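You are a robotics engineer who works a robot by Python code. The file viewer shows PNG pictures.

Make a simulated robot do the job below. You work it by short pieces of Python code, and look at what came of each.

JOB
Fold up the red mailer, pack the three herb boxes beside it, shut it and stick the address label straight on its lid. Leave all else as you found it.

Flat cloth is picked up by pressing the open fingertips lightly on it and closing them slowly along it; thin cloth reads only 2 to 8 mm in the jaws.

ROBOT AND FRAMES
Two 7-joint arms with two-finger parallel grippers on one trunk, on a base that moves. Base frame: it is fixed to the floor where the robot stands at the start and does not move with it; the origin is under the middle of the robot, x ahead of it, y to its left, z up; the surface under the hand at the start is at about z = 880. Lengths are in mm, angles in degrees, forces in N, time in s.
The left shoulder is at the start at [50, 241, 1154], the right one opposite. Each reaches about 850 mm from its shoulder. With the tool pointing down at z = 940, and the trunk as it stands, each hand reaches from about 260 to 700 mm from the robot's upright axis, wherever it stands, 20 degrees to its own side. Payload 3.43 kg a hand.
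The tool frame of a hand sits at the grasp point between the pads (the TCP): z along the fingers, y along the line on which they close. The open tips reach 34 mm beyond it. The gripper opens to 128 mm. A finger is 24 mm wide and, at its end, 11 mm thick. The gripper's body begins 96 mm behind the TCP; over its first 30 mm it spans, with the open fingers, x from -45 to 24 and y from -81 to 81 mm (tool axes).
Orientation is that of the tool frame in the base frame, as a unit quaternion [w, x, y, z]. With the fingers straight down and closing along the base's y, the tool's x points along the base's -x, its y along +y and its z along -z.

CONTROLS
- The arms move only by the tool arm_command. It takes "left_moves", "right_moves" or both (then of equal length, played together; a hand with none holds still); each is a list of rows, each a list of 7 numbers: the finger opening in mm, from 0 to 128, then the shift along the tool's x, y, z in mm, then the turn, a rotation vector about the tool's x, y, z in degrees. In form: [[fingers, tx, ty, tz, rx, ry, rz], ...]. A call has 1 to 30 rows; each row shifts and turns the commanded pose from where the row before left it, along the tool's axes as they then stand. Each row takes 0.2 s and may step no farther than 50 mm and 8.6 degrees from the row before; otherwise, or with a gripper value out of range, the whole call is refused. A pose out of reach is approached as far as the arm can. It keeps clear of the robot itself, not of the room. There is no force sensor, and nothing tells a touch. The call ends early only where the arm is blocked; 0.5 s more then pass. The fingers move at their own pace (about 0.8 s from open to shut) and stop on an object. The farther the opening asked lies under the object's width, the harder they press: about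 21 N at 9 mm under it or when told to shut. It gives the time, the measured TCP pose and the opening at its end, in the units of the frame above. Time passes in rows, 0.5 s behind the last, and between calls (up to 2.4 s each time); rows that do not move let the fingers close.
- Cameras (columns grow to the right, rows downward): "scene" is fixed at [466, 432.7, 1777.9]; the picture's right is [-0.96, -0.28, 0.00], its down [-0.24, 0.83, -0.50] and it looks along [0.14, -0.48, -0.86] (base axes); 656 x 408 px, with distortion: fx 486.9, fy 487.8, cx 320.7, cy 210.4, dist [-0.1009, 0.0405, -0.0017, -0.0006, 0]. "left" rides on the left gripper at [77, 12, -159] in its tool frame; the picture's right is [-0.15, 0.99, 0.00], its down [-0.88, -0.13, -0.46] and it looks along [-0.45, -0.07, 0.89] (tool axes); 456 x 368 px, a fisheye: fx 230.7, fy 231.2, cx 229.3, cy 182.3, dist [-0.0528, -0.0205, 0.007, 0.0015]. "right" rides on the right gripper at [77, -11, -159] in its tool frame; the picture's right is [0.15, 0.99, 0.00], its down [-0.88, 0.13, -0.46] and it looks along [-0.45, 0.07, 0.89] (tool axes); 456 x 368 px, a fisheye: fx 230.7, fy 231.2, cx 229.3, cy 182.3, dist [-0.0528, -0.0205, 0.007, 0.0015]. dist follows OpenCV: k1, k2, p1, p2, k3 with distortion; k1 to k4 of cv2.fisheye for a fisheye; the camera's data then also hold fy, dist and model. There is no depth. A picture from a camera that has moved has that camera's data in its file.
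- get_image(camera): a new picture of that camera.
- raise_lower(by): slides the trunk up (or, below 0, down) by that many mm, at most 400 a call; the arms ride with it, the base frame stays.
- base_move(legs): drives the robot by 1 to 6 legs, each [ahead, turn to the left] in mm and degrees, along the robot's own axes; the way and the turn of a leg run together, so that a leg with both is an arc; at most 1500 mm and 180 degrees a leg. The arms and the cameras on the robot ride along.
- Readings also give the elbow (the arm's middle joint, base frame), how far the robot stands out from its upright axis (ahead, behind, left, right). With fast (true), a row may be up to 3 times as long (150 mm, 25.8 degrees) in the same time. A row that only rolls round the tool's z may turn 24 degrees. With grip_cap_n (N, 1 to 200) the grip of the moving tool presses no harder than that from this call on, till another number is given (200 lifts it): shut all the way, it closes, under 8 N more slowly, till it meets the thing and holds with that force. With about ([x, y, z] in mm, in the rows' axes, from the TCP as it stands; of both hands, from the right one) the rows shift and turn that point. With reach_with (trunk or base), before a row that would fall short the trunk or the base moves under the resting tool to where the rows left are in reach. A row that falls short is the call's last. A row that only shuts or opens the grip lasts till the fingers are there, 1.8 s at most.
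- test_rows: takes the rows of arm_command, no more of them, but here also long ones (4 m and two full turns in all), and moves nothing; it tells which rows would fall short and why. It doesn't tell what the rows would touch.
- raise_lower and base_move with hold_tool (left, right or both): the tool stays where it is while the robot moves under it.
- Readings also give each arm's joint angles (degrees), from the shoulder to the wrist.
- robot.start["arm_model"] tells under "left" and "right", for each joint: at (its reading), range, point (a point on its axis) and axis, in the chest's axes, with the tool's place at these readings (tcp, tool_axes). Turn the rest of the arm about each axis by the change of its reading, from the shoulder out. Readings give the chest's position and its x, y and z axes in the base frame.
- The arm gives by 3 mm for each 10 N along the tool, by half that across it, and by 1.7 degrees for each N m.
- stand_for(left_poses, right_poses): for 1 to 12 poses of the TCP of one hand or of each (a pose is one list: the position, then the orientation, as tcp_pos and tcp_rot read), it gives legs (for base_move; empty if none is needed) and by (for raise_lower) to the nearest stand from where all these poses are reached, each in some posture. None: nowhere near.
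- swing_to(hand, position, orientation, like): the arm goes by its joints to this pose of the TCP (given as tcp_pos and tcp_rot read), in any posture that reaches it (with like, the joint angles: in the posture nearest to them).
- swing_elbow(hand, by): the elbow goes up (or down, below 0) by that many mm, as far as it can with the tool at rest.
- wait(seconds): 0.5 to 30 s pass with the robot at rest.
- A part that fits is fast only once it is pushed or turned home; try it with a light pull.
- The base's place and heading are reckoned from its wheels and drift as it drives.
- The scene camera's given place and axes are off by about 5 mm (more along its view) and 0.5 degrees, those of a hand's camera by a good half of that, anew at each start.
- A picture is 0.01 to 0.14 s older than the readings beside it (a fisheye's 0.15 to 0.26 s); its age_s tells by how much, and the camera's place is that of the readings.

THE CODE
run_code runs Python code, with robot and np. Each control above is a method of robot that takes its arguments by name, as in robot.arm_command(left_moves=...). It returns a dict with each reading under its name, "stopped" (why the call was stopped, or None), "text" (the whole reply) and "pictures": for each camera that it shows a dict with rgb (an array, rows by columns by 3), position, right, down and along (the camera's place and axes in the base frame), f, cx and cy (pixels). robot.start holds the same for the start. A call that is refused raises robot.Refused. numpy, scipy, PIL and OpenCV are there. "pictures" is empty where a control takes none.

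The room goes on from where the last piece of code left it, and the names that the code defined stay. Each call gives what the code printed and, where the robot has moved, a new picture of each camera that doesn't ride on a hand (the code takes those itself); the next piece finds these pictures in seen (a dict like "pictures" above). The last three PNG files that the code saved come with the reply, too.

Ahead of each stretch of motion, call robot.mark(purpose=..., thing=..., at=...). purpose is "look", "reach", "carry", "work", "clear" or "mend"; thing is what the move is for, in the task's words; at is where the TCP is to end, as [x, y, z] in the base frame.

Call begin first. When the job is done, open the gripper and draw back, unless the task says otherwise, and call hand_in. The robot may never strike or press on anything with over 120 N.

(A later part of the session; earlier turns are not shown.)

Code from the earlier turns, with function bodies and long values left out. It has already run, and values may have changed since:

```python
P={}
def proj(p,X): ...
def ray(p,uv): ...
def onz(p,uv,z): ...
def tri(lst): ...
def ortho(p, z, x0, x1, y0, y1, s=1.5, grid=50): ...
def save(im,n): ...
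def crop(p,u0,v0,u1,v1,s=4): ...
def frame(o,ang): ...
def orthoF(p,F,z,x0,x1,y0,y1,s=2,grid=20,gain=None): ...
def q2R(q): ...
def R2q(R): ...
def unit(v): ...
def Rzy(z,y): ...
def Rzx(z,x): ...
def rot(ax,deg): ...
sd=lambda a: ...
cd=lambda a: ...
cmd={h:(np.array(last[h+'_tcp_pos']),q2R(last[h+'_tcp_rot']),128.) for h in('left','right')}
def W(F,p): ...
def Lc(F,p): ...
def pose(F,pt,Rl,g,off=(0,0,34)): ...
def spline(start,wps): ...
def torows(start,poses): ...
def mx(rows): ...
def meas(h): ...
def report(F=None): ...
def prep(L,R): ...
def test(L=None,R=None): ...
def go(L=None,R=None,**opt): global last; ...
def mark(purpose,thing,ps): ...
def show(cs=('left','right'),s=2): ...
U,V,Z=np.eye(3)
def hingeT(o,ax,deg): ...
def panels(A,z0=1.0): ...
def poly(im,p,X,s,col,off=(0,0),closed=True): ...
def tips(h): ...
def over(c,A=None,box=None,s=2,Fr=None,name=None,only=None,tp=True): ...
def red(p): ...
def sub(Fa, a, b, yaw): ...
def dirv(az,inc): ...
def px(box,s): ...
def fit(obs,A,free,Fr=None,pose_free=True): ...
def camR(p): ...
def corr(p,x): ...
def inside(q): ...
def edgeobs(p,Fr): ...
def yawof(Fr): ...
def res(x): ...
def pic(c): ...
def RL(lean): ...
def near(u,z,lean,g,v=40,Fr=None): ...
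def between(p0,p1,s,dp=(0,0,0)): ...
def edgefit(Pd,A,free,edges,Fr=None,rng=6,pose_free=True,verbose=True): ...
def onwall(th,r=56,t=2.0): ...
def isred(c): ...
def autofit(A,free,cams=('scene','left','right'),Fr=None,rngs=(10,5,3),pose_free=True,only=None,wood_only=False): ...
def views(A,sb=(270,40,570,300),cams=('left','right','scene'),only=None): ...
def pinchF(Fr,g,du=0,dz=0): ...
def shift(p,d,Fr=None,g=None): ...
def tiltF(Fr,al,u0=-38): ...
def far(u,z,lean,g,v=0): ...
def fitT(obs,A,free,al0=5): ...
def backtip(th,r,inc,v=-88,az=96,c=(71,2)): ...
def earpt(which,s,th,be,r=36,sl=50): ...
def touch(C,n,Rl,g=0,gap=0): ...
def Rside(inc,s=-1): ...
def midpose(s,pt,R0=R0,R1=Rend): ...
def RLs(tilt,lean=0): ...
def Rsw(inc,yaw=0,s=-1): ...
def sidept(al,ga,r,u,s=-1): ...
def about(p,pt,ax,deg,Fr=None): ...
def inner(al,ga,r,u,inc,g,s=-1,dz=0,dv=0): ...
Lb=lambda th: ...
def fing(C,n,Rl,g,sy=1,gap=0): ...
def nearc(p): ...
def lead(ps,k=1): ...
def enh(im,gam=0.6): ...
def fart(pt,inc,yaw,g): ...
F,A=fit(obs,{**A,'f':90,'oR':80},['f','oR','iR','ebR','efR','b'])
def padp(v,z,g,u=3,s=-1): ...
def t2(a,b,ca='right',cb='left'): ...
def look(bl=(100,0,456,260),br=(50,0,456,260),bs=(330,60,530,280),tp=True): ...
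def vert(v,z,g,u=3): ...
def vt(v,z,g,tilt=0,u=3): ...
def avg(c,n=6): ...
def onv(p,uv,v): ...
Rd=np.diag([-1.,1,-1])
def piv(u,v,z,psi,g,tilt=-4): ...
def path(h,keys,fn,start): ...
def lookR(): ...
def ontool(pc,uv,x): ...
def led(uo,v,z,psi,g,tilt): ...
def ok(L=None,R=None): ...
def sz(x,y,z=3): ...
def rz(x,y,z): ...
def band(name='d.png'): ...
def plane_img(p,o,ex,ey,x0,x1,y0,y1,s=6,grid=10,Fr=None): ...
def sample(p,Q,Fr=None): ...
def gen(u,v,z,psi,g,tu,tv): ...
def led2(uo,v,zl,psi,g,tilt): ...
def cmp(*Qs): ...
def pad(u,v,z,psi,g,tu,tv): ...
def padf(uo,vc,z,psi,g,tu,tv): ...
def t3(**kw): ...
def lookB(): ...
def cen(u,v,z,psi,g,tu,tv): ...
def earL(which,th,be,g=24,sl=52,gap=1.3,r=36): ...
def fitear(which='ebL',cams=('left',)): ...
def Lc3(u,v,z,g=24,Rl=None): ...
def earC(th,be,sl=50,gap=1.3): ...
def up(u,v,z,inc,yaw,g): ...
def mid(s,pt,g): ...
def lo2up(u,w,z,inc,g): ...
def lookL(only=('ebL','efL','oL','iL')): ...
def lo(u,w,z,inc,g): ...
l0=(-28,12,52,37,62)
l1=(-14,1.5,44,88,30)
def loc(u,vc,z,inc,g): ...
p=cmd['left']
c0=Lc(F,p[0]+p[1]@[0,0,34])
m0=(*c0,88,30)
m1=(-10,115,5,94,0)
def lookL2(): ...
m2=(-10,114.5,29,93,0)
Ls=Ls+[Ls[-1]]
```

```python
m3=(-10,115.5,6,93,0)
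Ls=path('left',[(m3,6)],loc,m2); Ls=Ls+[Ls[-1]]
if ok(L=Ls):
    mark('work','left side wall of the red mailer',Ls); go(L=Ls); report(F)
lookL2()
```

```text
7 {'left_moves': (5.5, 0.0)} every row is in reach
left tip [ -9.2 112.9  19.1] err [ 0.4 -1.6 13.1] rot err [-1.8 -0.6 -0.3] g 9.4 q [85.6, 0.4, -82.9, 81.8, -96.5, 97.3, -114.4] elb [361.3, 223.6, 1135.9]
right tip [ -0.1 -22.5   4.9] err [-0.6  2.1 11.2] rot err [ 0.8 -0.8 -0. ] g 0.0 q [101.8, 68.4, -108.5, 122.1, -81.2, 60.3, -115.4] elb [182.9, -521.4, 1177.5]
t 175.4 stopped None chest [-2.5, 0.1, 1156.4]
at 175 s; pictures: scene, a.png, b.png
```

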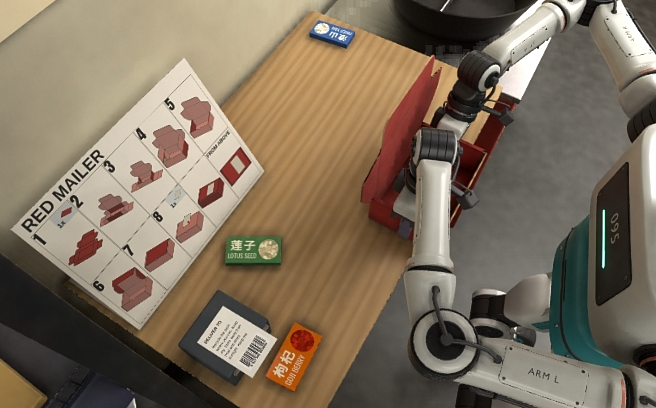

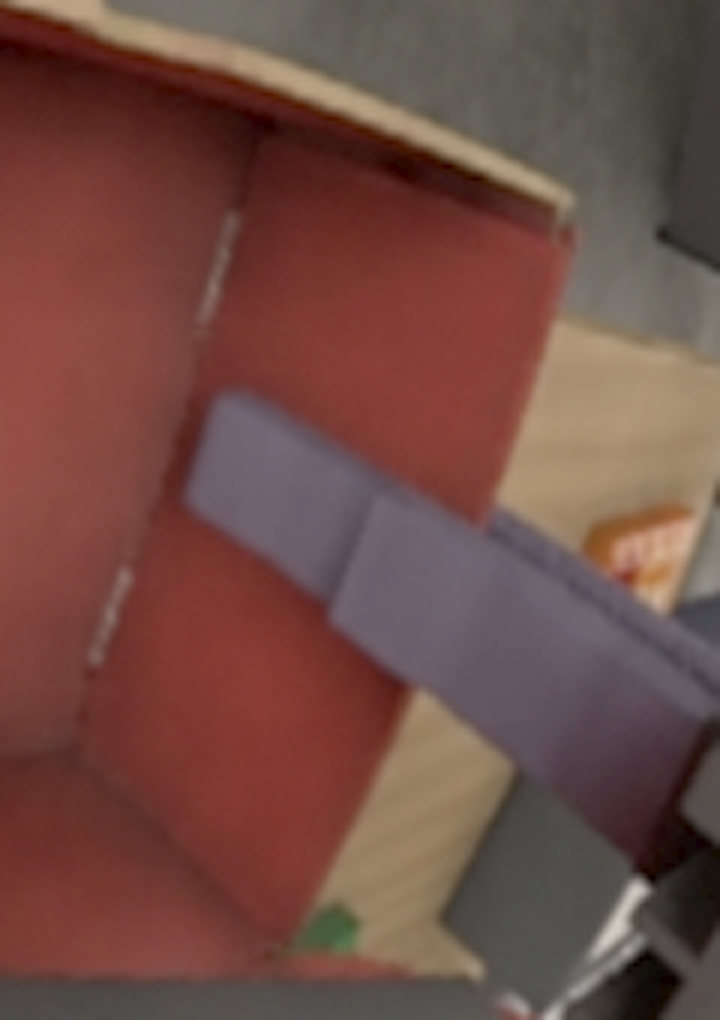

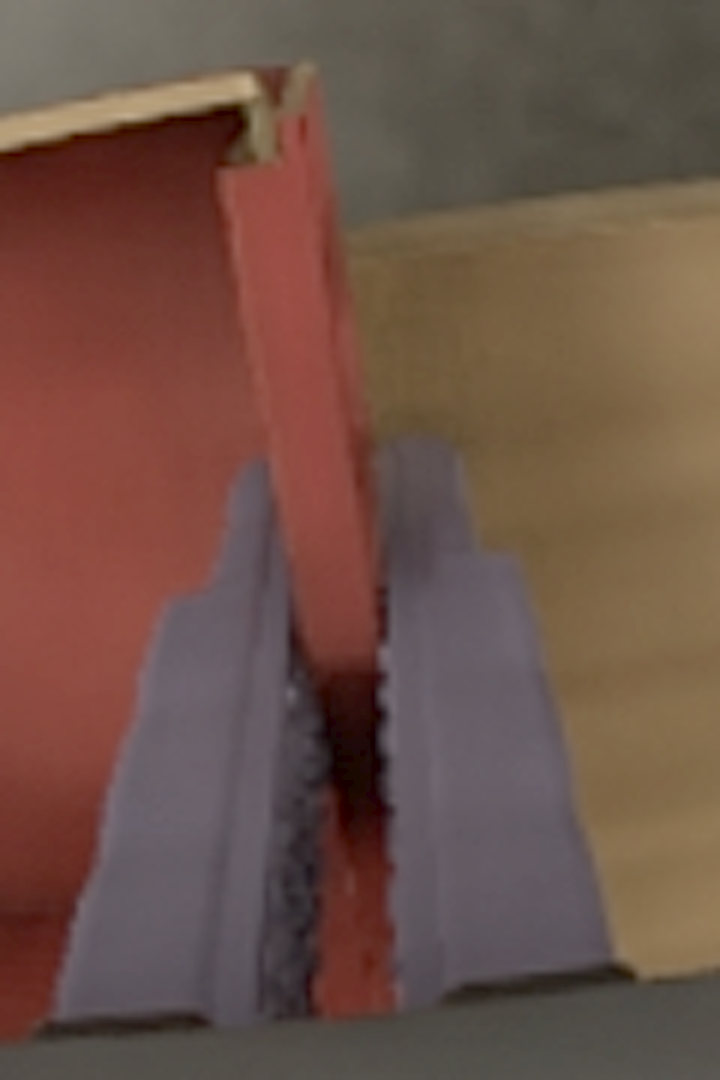

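```python
import inspect
report(F)
lookL2()
```

```text
left tip [ -9.2 112.9  19.1] err [ 0.4 -1.6 13.1] rot err [-1.8 -0.6 -0.3] g 9.4 q [85.6, 0.4, -82.9, 81.8, -96.5, 97.3, -114.4] elb [361.3, 223.6, 1135.9]
right tip [ -0.1 -22.5   4.9] err [-0.6  2.1 11.2] rot err [ 0.8 -0.8 -0. ] g 0.0 q [101.8, 68.4, -108.5, 122.1, -81.2, 60.3, -115.4] elb [182.9, -521.4, 1177.5]
t 175.4 stopped None chest [-2.5, 0.1, 1156.4]
at 175 s; pictures: a.png, b.png
```

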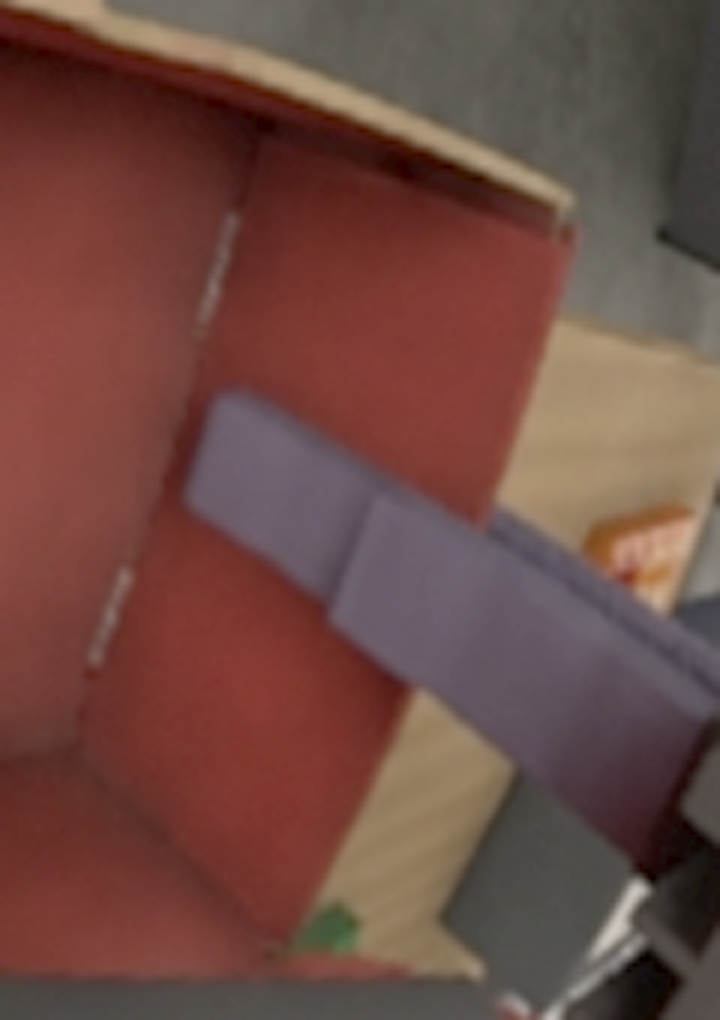

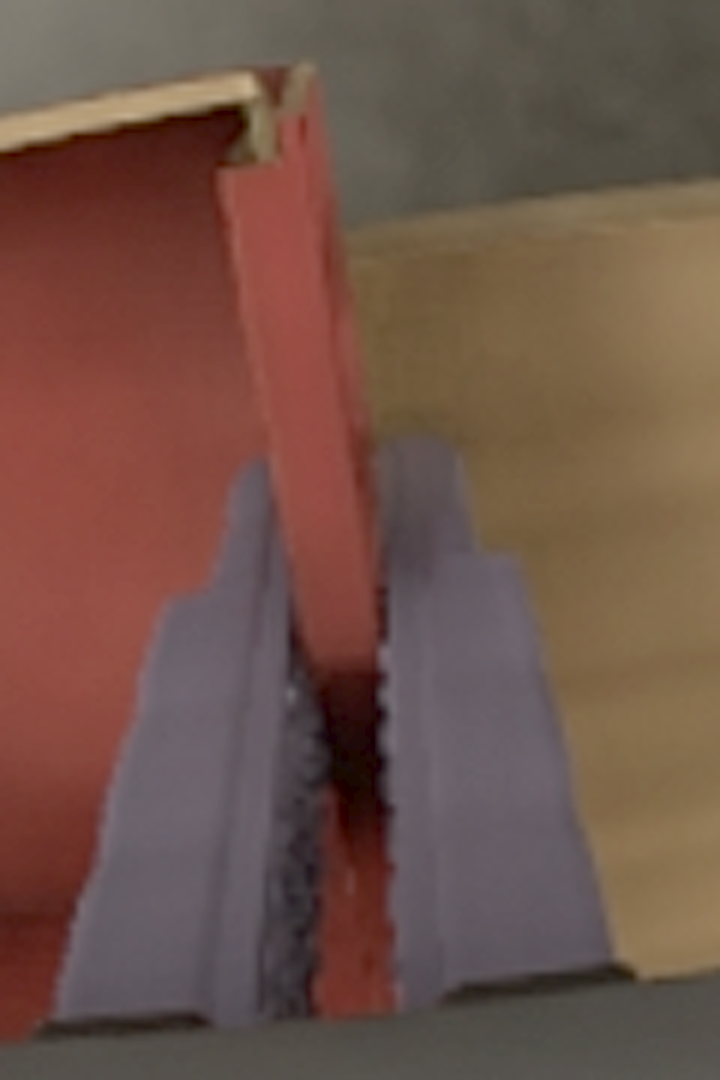

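```python
def padL(u,v,z,psi,g,tu,tv): return pose(F,[u,v,z],rot(V,tv)@rot(U,tu)@rot(Z,-psi)@Rd,g,(12,-g/2,34))
print(F[1].T@cmd['left'][1]); print([Lc(F,x) for x in tips('left')[1]])
k0=(-22,115.5,6,0,0,3,0)
print(padL(*k0)[0]-cmd['left'][0])
keys=[((-22,107.5,19,0,12,3,0),2),((-24,108.5,36,22,38,4,-9),4),((-26,110,51,50,64,5,-24),5),((-27,112,54,72,66,5,-27),3),((-27,113.5,53,83,66,5,-27),3)]
L1=path('left',keys,padL,k0)
for p in L1:
    c=[Lc(F,p[0]+p[1]@np.array(o)) for o in((12,-p[2]/2,34),(-12,p[2]/2,34),(12,p[2]/2,34))]
    print(np.round(c[0],1),np.round(c[1],1),np.round(c[2],1),round(p[2]))
r1=cen(0,-25.8,-10.5,0,0,22,0)
R1=spline(cmd['right'],[(r1,2)]); R1+= [r1]*(len(L1)-2)
ok(L1,R1)
```

```text
[[-1.  -0.  -0. ]
 [-0.   1.   0.1]
 [ 0.   0.1 -1. ]]
[array([  2.8, 108.1,  19.1]), array([-21.2, 108.3,  18.9]), array([-21.3,  97.3,  18.6]), array([ 2.7, 97.1, 18.9])]
[-0.  0.  0.]
[-22.  111.5  11.2] [  2.  115.9  11.4] [-22.  115.9  11.4] 4
[-22.  107.5  19. ] [  2.  119.5  19.6] [-22.  119.5  19.6] 12
[-22.2 107.6  24. ] [  2.5 125.   25.3] [-21.5 126.   25. ] 18
[-22.8 107.9  28.4] [  4.5 129.3  31.2] [-19.3 132.8  30. ] 25
[-23.4 108.2  32.3] [  7.8 132.4  37.3] [-15.2 138.8  35.2] 32
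[-24.  108.5  36. ] [ 11.8 134.7  43.5] [-10.3 143.6  40.7] 38
[-24.4 108.8  39.6] [ 15.9 136.9  50.3] [ -5.1 147.9  46.7] 44
[-24.9 109.   43.1] [ 20.5 138.6  58.1] [  0.8 151.6  53.7] 51
[-25.3 109.3  46.4] [ 25.  139.   66.2] [  6.8 153.8  61.3] 57
[-25.6 109.6  49.1] [ 29.1 137.2  73.7] [ 12.5 153.8  68.5] 62
[-26. 110.  51.] [ 32.1 132.7  79. ] [ 17.3 151.   74.2] 64
[-26.4 110.6  52.4] [ 34.2 125.2  82.6] [ 21.8 145.4  78.7] 65
[-26.8 111.3  53.5] [ 35.4 116.7  85.1] [ 25.6 138.4  82.4] 66
[-27. 112.  54.] [ 35.6 109.6  85.7] [ 28.1 132.3  84.1] 66
[-27.  112.6  53.7] [ 35.4 104.1  84.7] [ 29.7 127.4  84.1] 66
[-27.  113.2  53.3] [34.9 99.6 83.5] [ 30.7 123.3  83.7] 66
[-27.  113.5  53. ] [34.6 97.8 82.8] [ 31.  121.5  83.4] 66
17 {'left_moves': (8.0, 8.1), 'right_moves': (2.0, 0.0)} every row is in reach
at 175 s; pictures: scene
```

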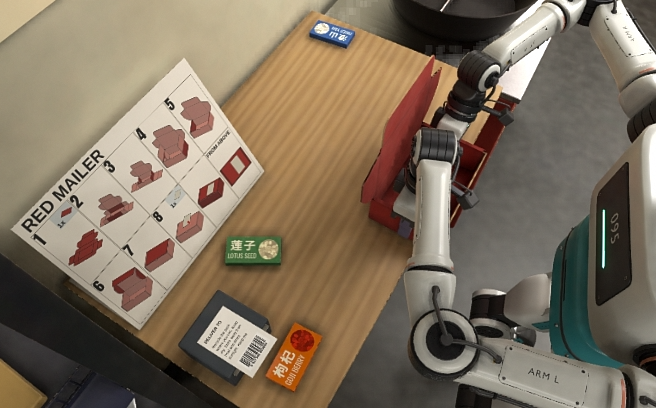

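```python
mark('work','red mailer: left wall tabs',L1); go(L1,R1); report(F); print([Lc(F,x) for t in tips('left') for x in t])
for c in ('left','right','scene'): avg(c,3)
save(enh(crop(P['right'],290,70,440,260,5)),'a.png'); save(enh(crop(P['left'],100,20,400,280,3)),'b.png')
```

```text
left tip [  4.1 101.6  68.8] err [ 0.2 -3.5  0.9] rot err [-0.9 -0.2 -0.3] g 65.2 q [103.5, 1.8, -96.4, 104.3, -105.6, 84.4, -172.4] elb [352.3, 231.9, 1230.3]
right tip [ -0.2 -22.6   3.6] err [-0.6  2.6 13.9] rot err [ 1.1 -0.7  0.1] g 0.0 q [101.3, 68.5, -108.7, 122.1, -81.4, 59.7, -115.7] elb [180.7, -522.9, 1181.6]
t 179.3 stopped None chest [-1.9, 1.2, 1160.2]
[array([34.4, 93.7, 83.8]), array([ 31. , 117.5,  83.9]), array([ 40.7, 118.9,  89. ]), array([44.1, 95.1, 88.8]), array([-22.9,  85.7,  53.7]), array([-26.3, 109.4,  53.9]), array([-36. , 108.1,  48.8]), array([-32.5,  84.3,  48.7])]
at 179 s; pictures: scene, a.png, b.png
```

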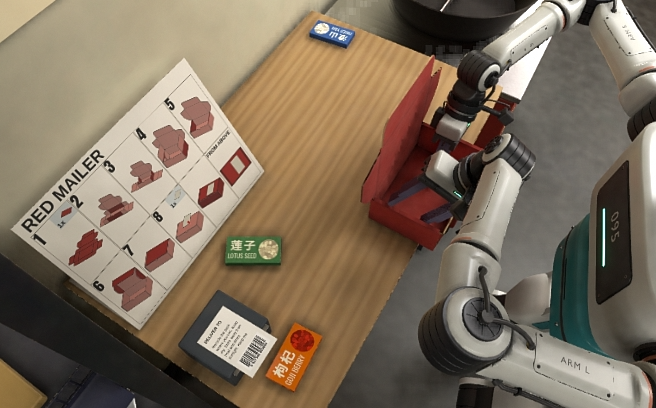

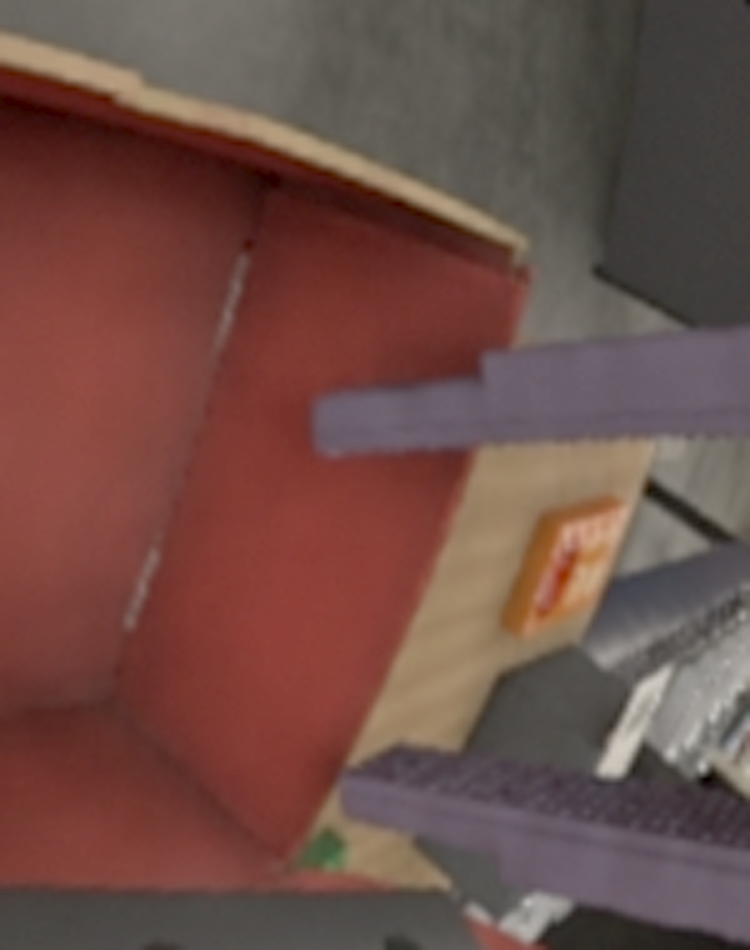

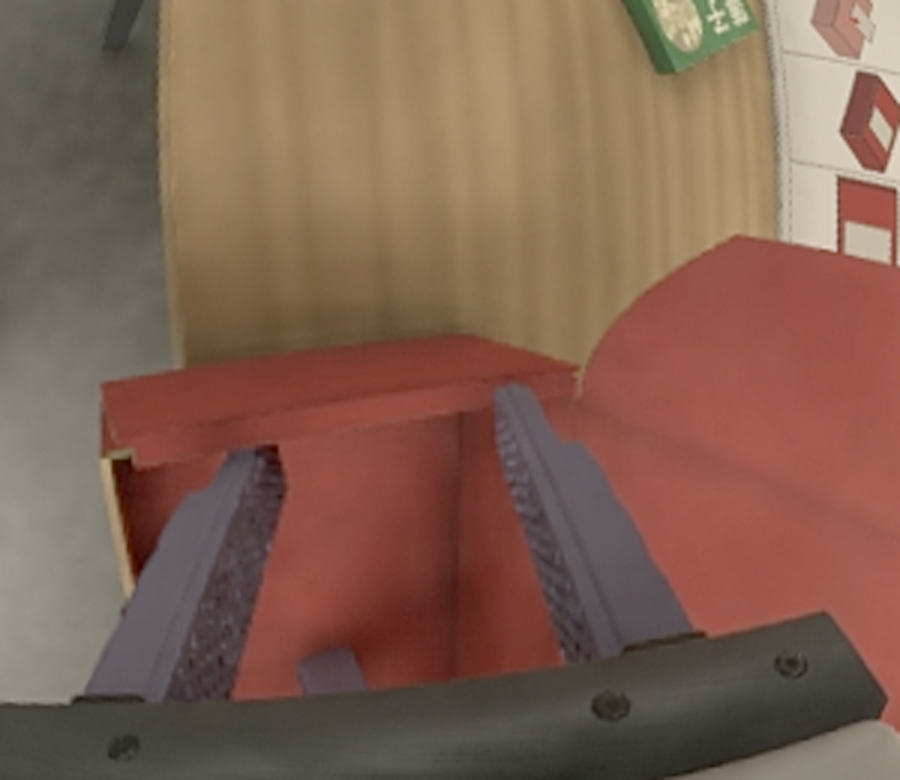

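```python
def upL(u,v,z,psi,g,tu,tv): return pose(F,[u,v,z],rot(V,tv)@rot(U,tu)@rot(Z,-psi)@Rd,g,(0,g/2,34))
c=Lc(F,cmd['left'][0]+cmd['left'][1]@np.array([0,33,34])); print(c)
ka=(c[0],c[1],c[2],83,66,5,-27); kb=(c[0]+2.5,c[1]+0.5,59,83,66,5,-22.5)
L1=path('left',[(kb,6)],upL,ka)
if ok(L1): mark('work','red mailer: left wall tabs',L1); go(L1); report(F); print([Lc(F,x) for t in tips('left') for x in t])
def lookL3():
    for c in ('left','right','scene'): avg(c,3)
    save(enh(crop(P['right'],290,70,440,260,5)),'a.png'); save(enh(crop(P['left'],120,110,320,210,6)),'b.png')
lookL3()
```

```text
[ 32.8 109.6  83.1]
6 {'left_moves': (5.1, 1.1)} every row is in reach
left tip [  4.3 101.6  62. ] err [-2.6 -4.1 15.2] rot err [-0.6 -3.2 -0.4] g 65.3 q [119.1, -2.7, -110.5, 102.5, -91.7, 67.1, -171.4] elb [322.8, 207.1, 1302.7]
right tip [ -0.3 -22.6   3.7] err [-0.8  2.6 14. ] rot err [ 1.  -0.9  0.1] g 0.0 q [101.4, 68.5, -108.6, 122.1, -81.5, 59.8, -115.7] elb [180.6, -524.0, 1177.6]
t 180.8 stopped None chest [-3.9, -0.9, 1157.8]
[array([35.1, 93.6, 76.2]), array([ 31.8, 117.4,  76.5]), array([ 41.6, 118.7,  81.4]), array([44.9, 94.9, 81. ]), array([-23.1,  85.8,  47.6]), array([-26.4, 109.6,  47.9]), array([-36.2, 108.3,  43.1]), array([-32.9,  84.5,  42.7])]
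at 181 s; pictures: scene, a.png, b.png
```

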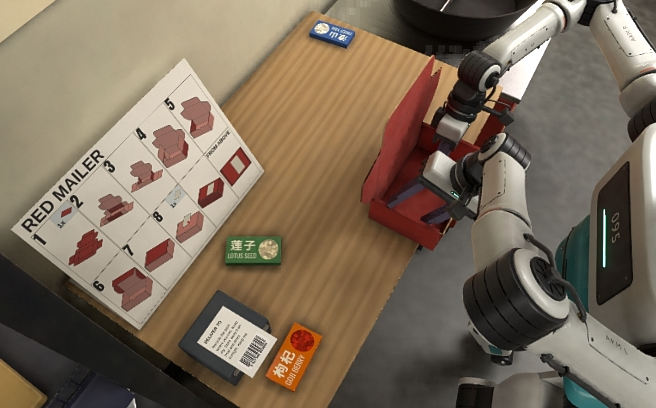

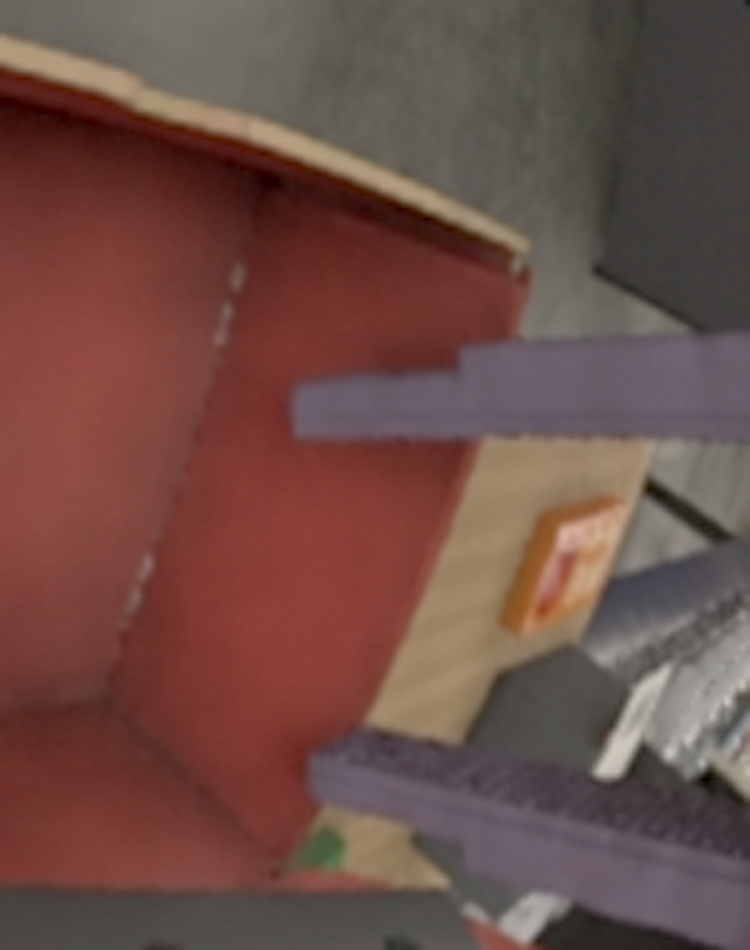

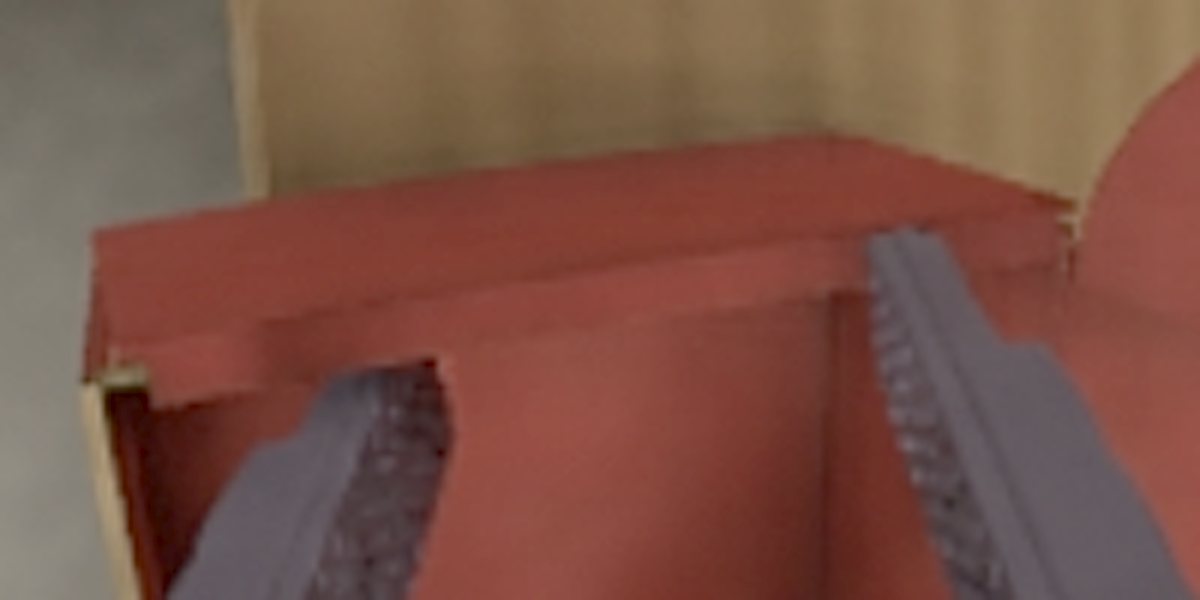

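```python
kc=(kb[0]+0.8,kb[1],53.5,83,66,5,-21.7)
L1=path('left',[(kc,3)],upL,kb)
if ok(L1): mark('work','red mailer: left wall tabs',L1); go(L1); report(F); print([Lc(F,x) for t in tips('left') for x in t])
lookL3()
```

```text
3 {'left_moves': (2.4, 0.4)} every row is in reach
left tip [  4.4 101.6  61.9] err [-3.5 -4.4 20. ] rot err [-0.2 -3.8 -0.2] g 65.3 q [119.0, -3.0, -110.6, 102.1, -91.5, 67.4, -171.5] elb [321.4, 206.1, 1302.2]
right tip [ -0.2 -22.6   3.8] err [-0.8  2.6 14.1] rot err [ 1.  -1.2  0.2] g 0.0 q [101.4, 68.5, -108.6, 122.1, -81.6, 59.6, -115.7] elb [180.6, -524.0, 1177.6]
t 181.5 stopped None chest [-4.3, 0.8, 1158.0]
[array([35.3, 93.6, 75.9]), array([ 31.8, 117.3,  76.4]), array([ 41.6, 118.7,  81.2]), array([45.1, 94.9, 80.7]), array([-23. ,  85.8,  47.4]), array([-26.4, 109.5,  47.9]), array([-36.2, 108.2,  43.1]), array([-32.8,  84.5,  42.6])]
at 182 s; pictures: scene, a.png, b.png
```

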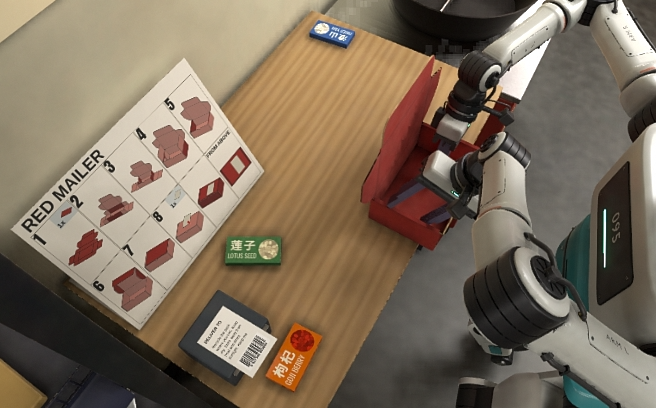

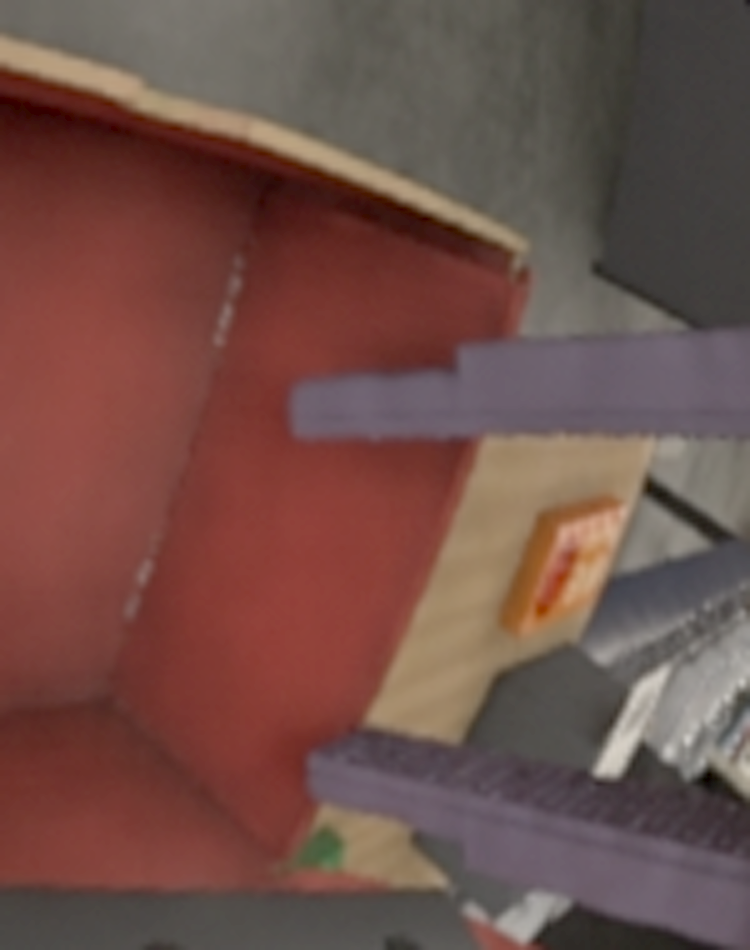

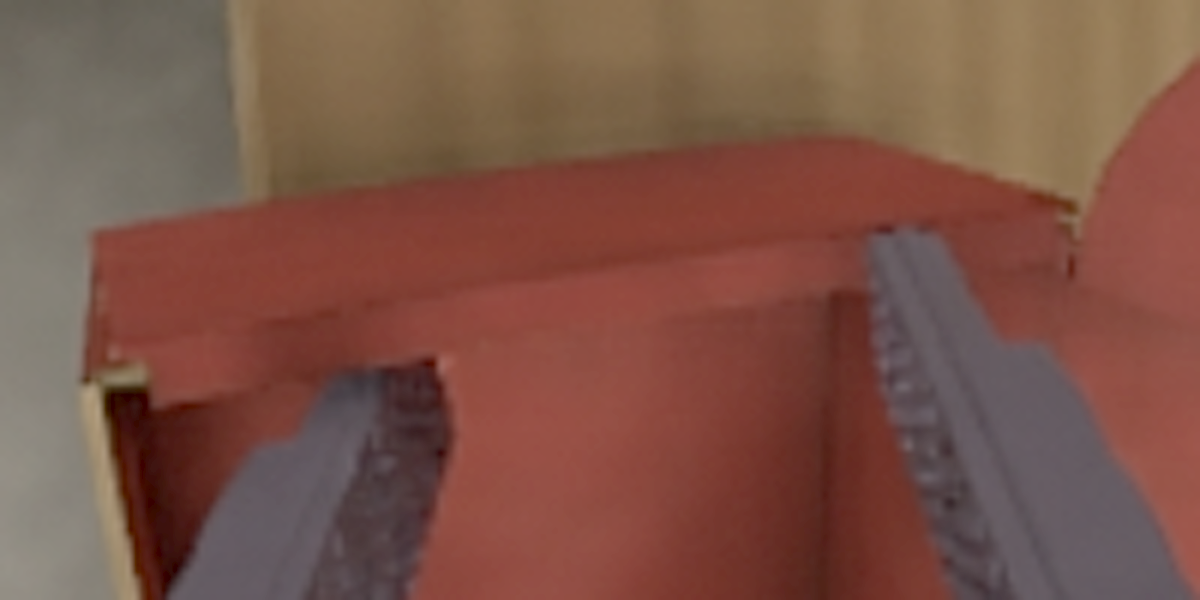

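```python
kd=(ka[0],ka[1]-0.5,78,83,66,5,-26.5); ke=(ka[0],ka[1]-13,86,83,66,5,-27)
L1=path('left',[(kd,4),(ke,3)],upL,kc)
if ok(L1): mark('clear','red mailer: left wall tabs',L1); go(L1); report(F); print([Lc(F,x) for t in tips('left') for x in t])
lookL3()
for h in ('left','right'): print(h,[j['range'] for j in robot.start['arm_model'][h]['joints']] if 'joints' in robot.start['arm_model'][h] else robot.start['arm_model'][h])
```

```text
7 {'left_moves': (7.1, 1.6)} every row is in reach
left tip [ 3.9 95.5 78.3] err [-0.9  2.9  7. ] rot err [-0.2 -1.9  0.3] g 65.0 q [121.6, -3.9, -109.2, 104.0, -93.1, 68.5, -167.3] elb [315.9, 203.6, 1313.1]
right tip [ -0.2 -22.2   3.7] err [-0.5  3.1 14. ] rot err [ 0.8 -0.7  0.2] g 0.0 q [101.5, 68.5, -108.5, 122.1, -81.3, 59.9, -115.7] elb [180.6, -524.0, 1177.6]
t 183.3 stopped None chest [-1.3, -0.3, 1158.8]
[array([33.8, 87.8, 94. ]), array([ 30.1, 111.6,  94.4]), array([ 39.6, 113. ,  99.7]), array([43.3, 89.3, 99.4]), array([-22.3,  79.5,  62.3]), array([-26. , 103.2,  62.6]), array([-35.5, 101.8,  57.3]), array([-31.8,  78.1,  56.9])]
left {'at': [114.99, 44.77, -92.7, 86.2, -72.89, 105.86, -136.49], 'range': [[-66.0, 170.0], [-23.0, 147.0], [-147.0, 147.0], [2.0, 144.0], [-164.0, 164.0], [-115.0, 115.0], [-172.0, 172.0]], 'point': [[50.0, 176.8, 0.0], [50.0, 241.2, 0.0], [109.8, 306.6, 27.9], [262.6, 445.3, 98.1], [341.7, 396.8, 130.0], [484.2, 262.0, 185.8], [484.2, 262.0, 130.8]], 'axis': [[0.0, -1.0, 0.0], [-0.4224, 0.0, 0.9064], [-0.6435, -0.7042, -0.2999], [0.3918, 0.0335, -0.9194], [-0.6988, 0.6609, -0.2738], [0.6873, 0.7264, -0.0007], [0.0001, 0.0008, 1.0]], 'slides': [False, False, False, False, False, False, False], 'tcp': [484.2, 261.8, -50.2], 'tool_axes': [[-1.0, -0.0016, 0.0001], [-0.0016, 1.0, -0.0008], [-0.0001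, -0.0008, -1.0]]}
right {'at': [118.34, 29.67, -81.59, 89.4, -63.95, 111.44, -113.39], 'range': [[-66.0, 170.0], [-23.0, 147.0], [-147.0, 147.0], [2.0, 144.0], [-164.0, 164.0], [-115.0, 115.0], [-172.0, 172.0]], 'point': [[50.0, -176.7, 0.0], [50.0, -241.1, 0.0], [121.1, -287.2, 38.4], [294.3, -377.4, 135.1], [345.0, -305.5, 178.4], [420.4, -131.2, 252.9], [420.4, -131.2, 197.9]], 'axis': [[0.0, -1.0, 0.0], [0.4748, 0.0, -0.8801], [0.7647, -0.495, 0.4125], [-0.5333, -0.127, 0.8363], [0.3696, 0.8543, 0.3655], [-0.9178, 0.397, 0.0001], [-0.0001, 0.0, -1.0]], 'slides': [False, False, False, False, False, False, False], 'tcp': [420.4, -131.2, 16.9], 'tool_axes': [[-1.0, 0.0001, 0.0001], [0.0001, 1.0, 0.0], [-0.0001, 0.0, -1.0]]}
at 183 s; pictures: scene, a.png, b.png
```

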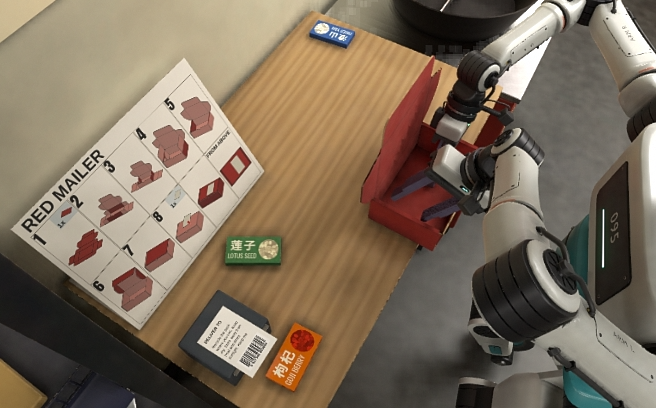

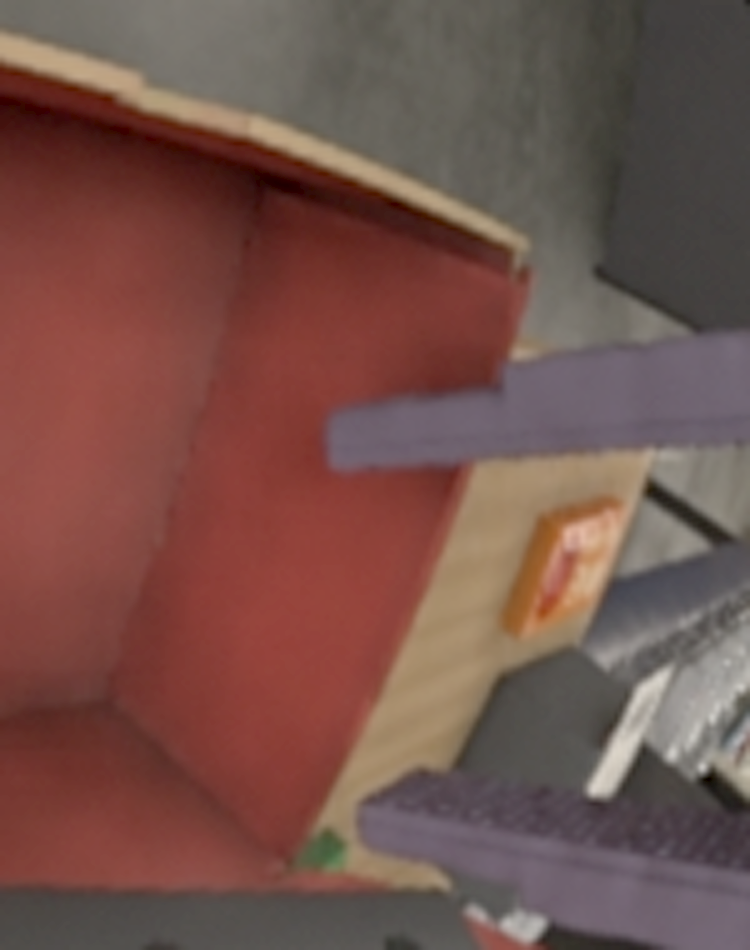

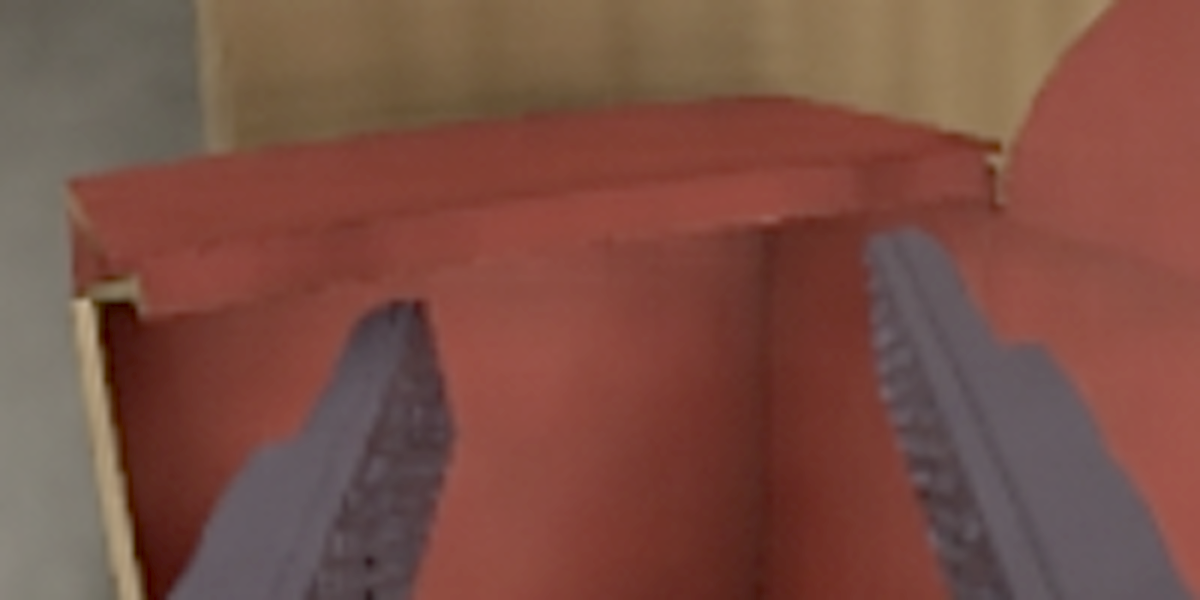

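```python
r=robot.get_image(camera='left'); print(r['text'][:1500]); last=r
report(F)
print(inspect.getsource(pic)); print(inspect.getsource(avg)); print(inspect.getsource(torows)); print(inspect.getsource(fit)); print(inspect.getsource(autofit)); print(A)
for c in ('left','right','scene'): avg(c,3)
over('left',A,s=3,box=(60,0,456,280),name='a.png',only=('lid','tuck','flL','back')); over('scene',A,s=4,box=(330,40,530,280),name='b.png',only=('lid','tuck','flL','flR','back'))
```

```text
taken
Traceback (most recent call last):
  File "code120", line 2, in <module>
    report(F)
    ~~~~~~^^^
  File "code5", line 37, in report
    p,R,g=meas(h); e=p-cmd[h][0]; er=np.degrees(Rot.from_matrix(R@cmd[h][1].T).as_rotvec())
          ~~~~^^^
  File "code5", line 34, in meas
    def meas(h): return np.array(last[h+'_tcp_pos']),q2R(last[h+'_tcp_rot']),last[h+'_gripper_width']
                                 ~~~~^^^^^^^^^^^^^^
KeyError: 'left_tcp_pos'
at 183 s; pictures: none, as the robot has not moved
```

```python
print(r.keys())
last=robot.wait(seconds=0.5)
report(F)
print(A)
for c in ('left','right','scene'): avg(c,3)
over('left',A,s=3,box=(60,0,456,280),name='a.png',only=('lid','tuck','flL','back')); over('scene',A,s=4,box=(330,40,530,280),name='b.png',only=('lid','tuck','flL','flR','back'))
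```

```text
dict_keys(['stopped', 'text', 'taken', 'pictures'])
left tip [ 4.  95.3 78.4] err [-0.8  2.7  7. ] rot err [-0.3 -2.   0.4] g 65.0 q [121.6, -3.9, -109.2, 104.0, -93.1, 68.5, -167.3] elb [315.9, 203.6, 1313.1]
right tip [ -0.2 -22.2   3.7] err [-0.5  3.1 14. ] rot err [ 0.8 -0.7  0.2] g 0.0 q [101.5, 68.5, -108.5, 122.1, -81.3, 59.9, -115.7] elb [180.6, -524.0, 1177.6]
t 183.8 stopped None chest [-1.3, -0.3, 1158.8]
{'f': 85, 'b': 89, 'efR': 90, 'efL': 87, 'lid': 3, 'ebR': 90, 'ebL': 88, 'oR': 90, 'iR': 180, 'oL': 90, 'iL': 146}
at 184 s; pictures: scene, a.png, b.png
```

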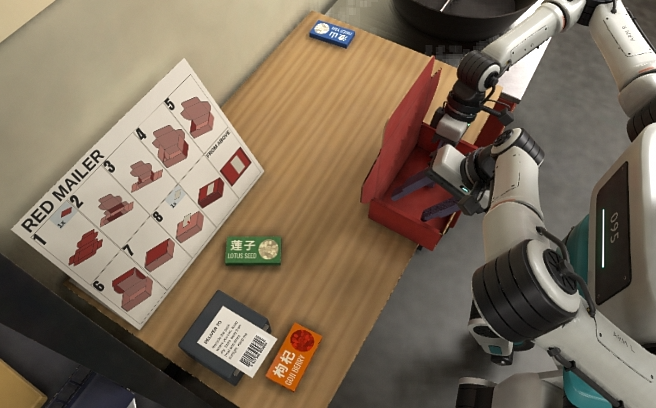

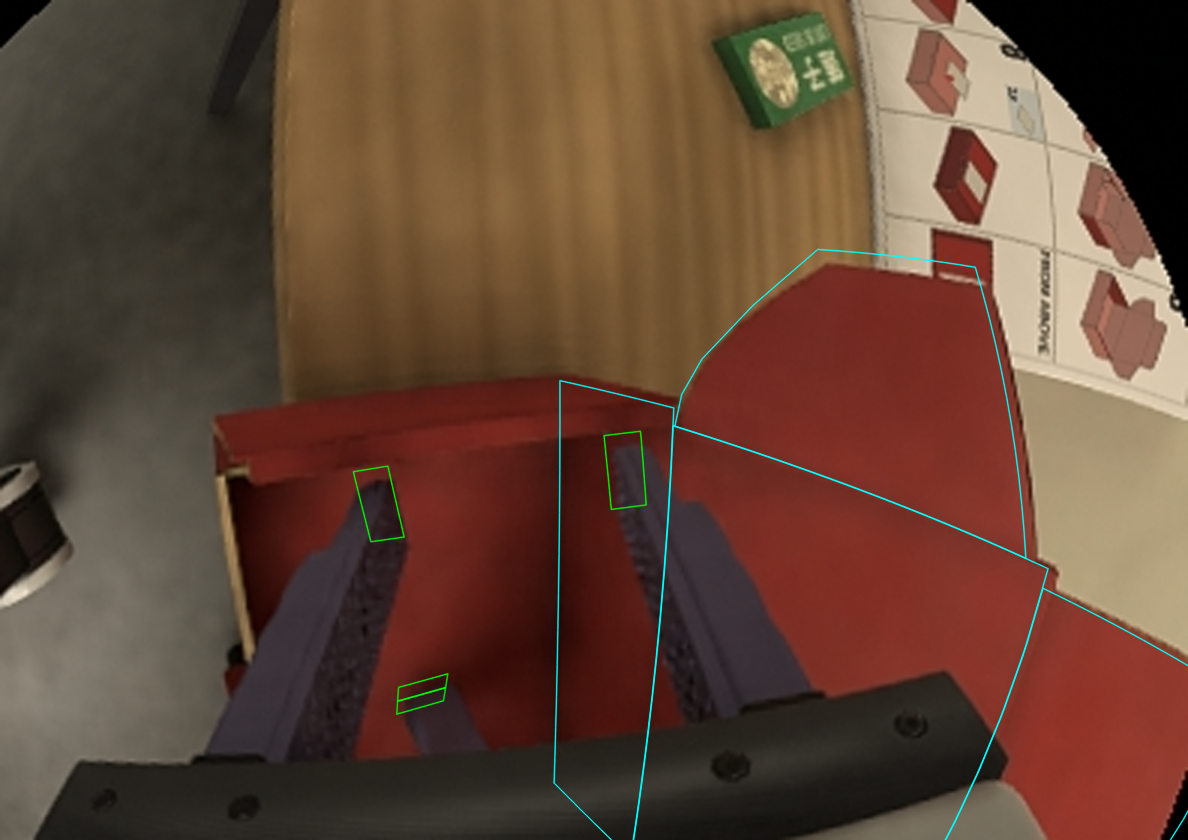

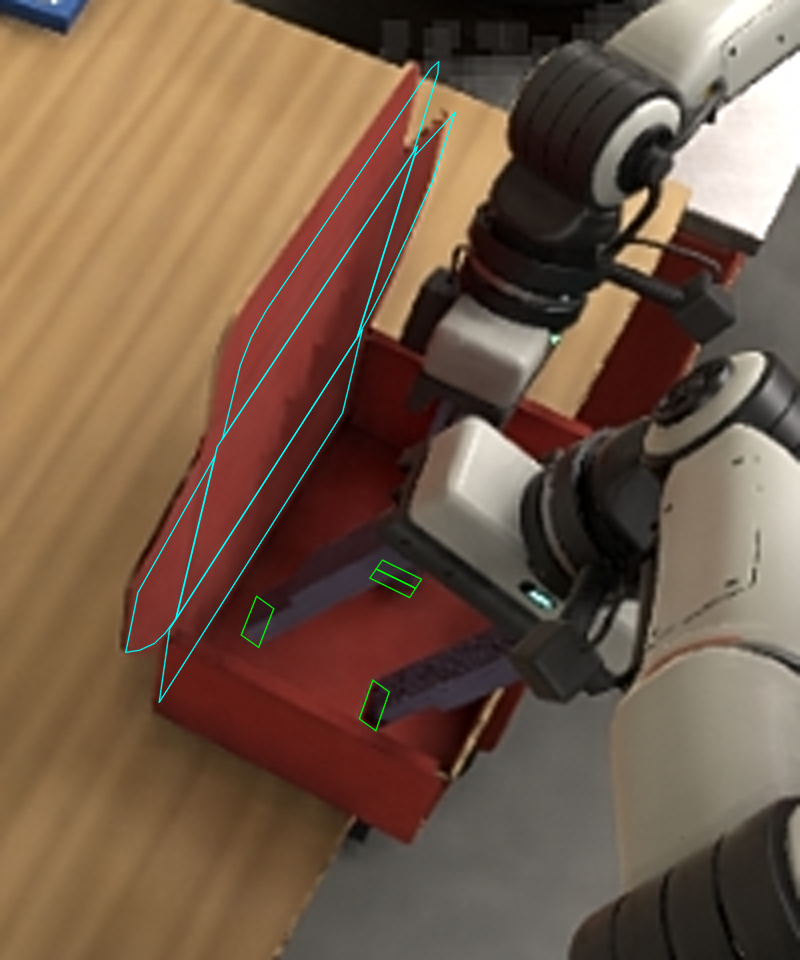

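```python
A.update(iL=180,efL=90,ebL=90,lid=-1)
_,A2=autofit(A,['lid','tuck'],cams=('scene','left'),pose_free=False,only=('lid','tuck','flL','flR'))
for c in ('left','right','scene'): avg(c,6)
over('left',A2,s=5,box=(270,60,456,260),name='a.png',only=('lid','tuck','flL','back'),tp=False); over('scene',A2,s=7,box=(350,45,460,225),name='b.png',only=('lid','tuck','flL','flR','back'),tp=False)
over('right',A2,s=2.5,name='c.png',only=('lid','tuck','flL','flR','back','front'))
```

```text
T [  41.2 -169.7    0. ] yaw -0.4 {'lid': -0.4, 'tuck': 3.9} n 50 med 0.57
at 184 s; pictures: a.png, b.png, c.png
```

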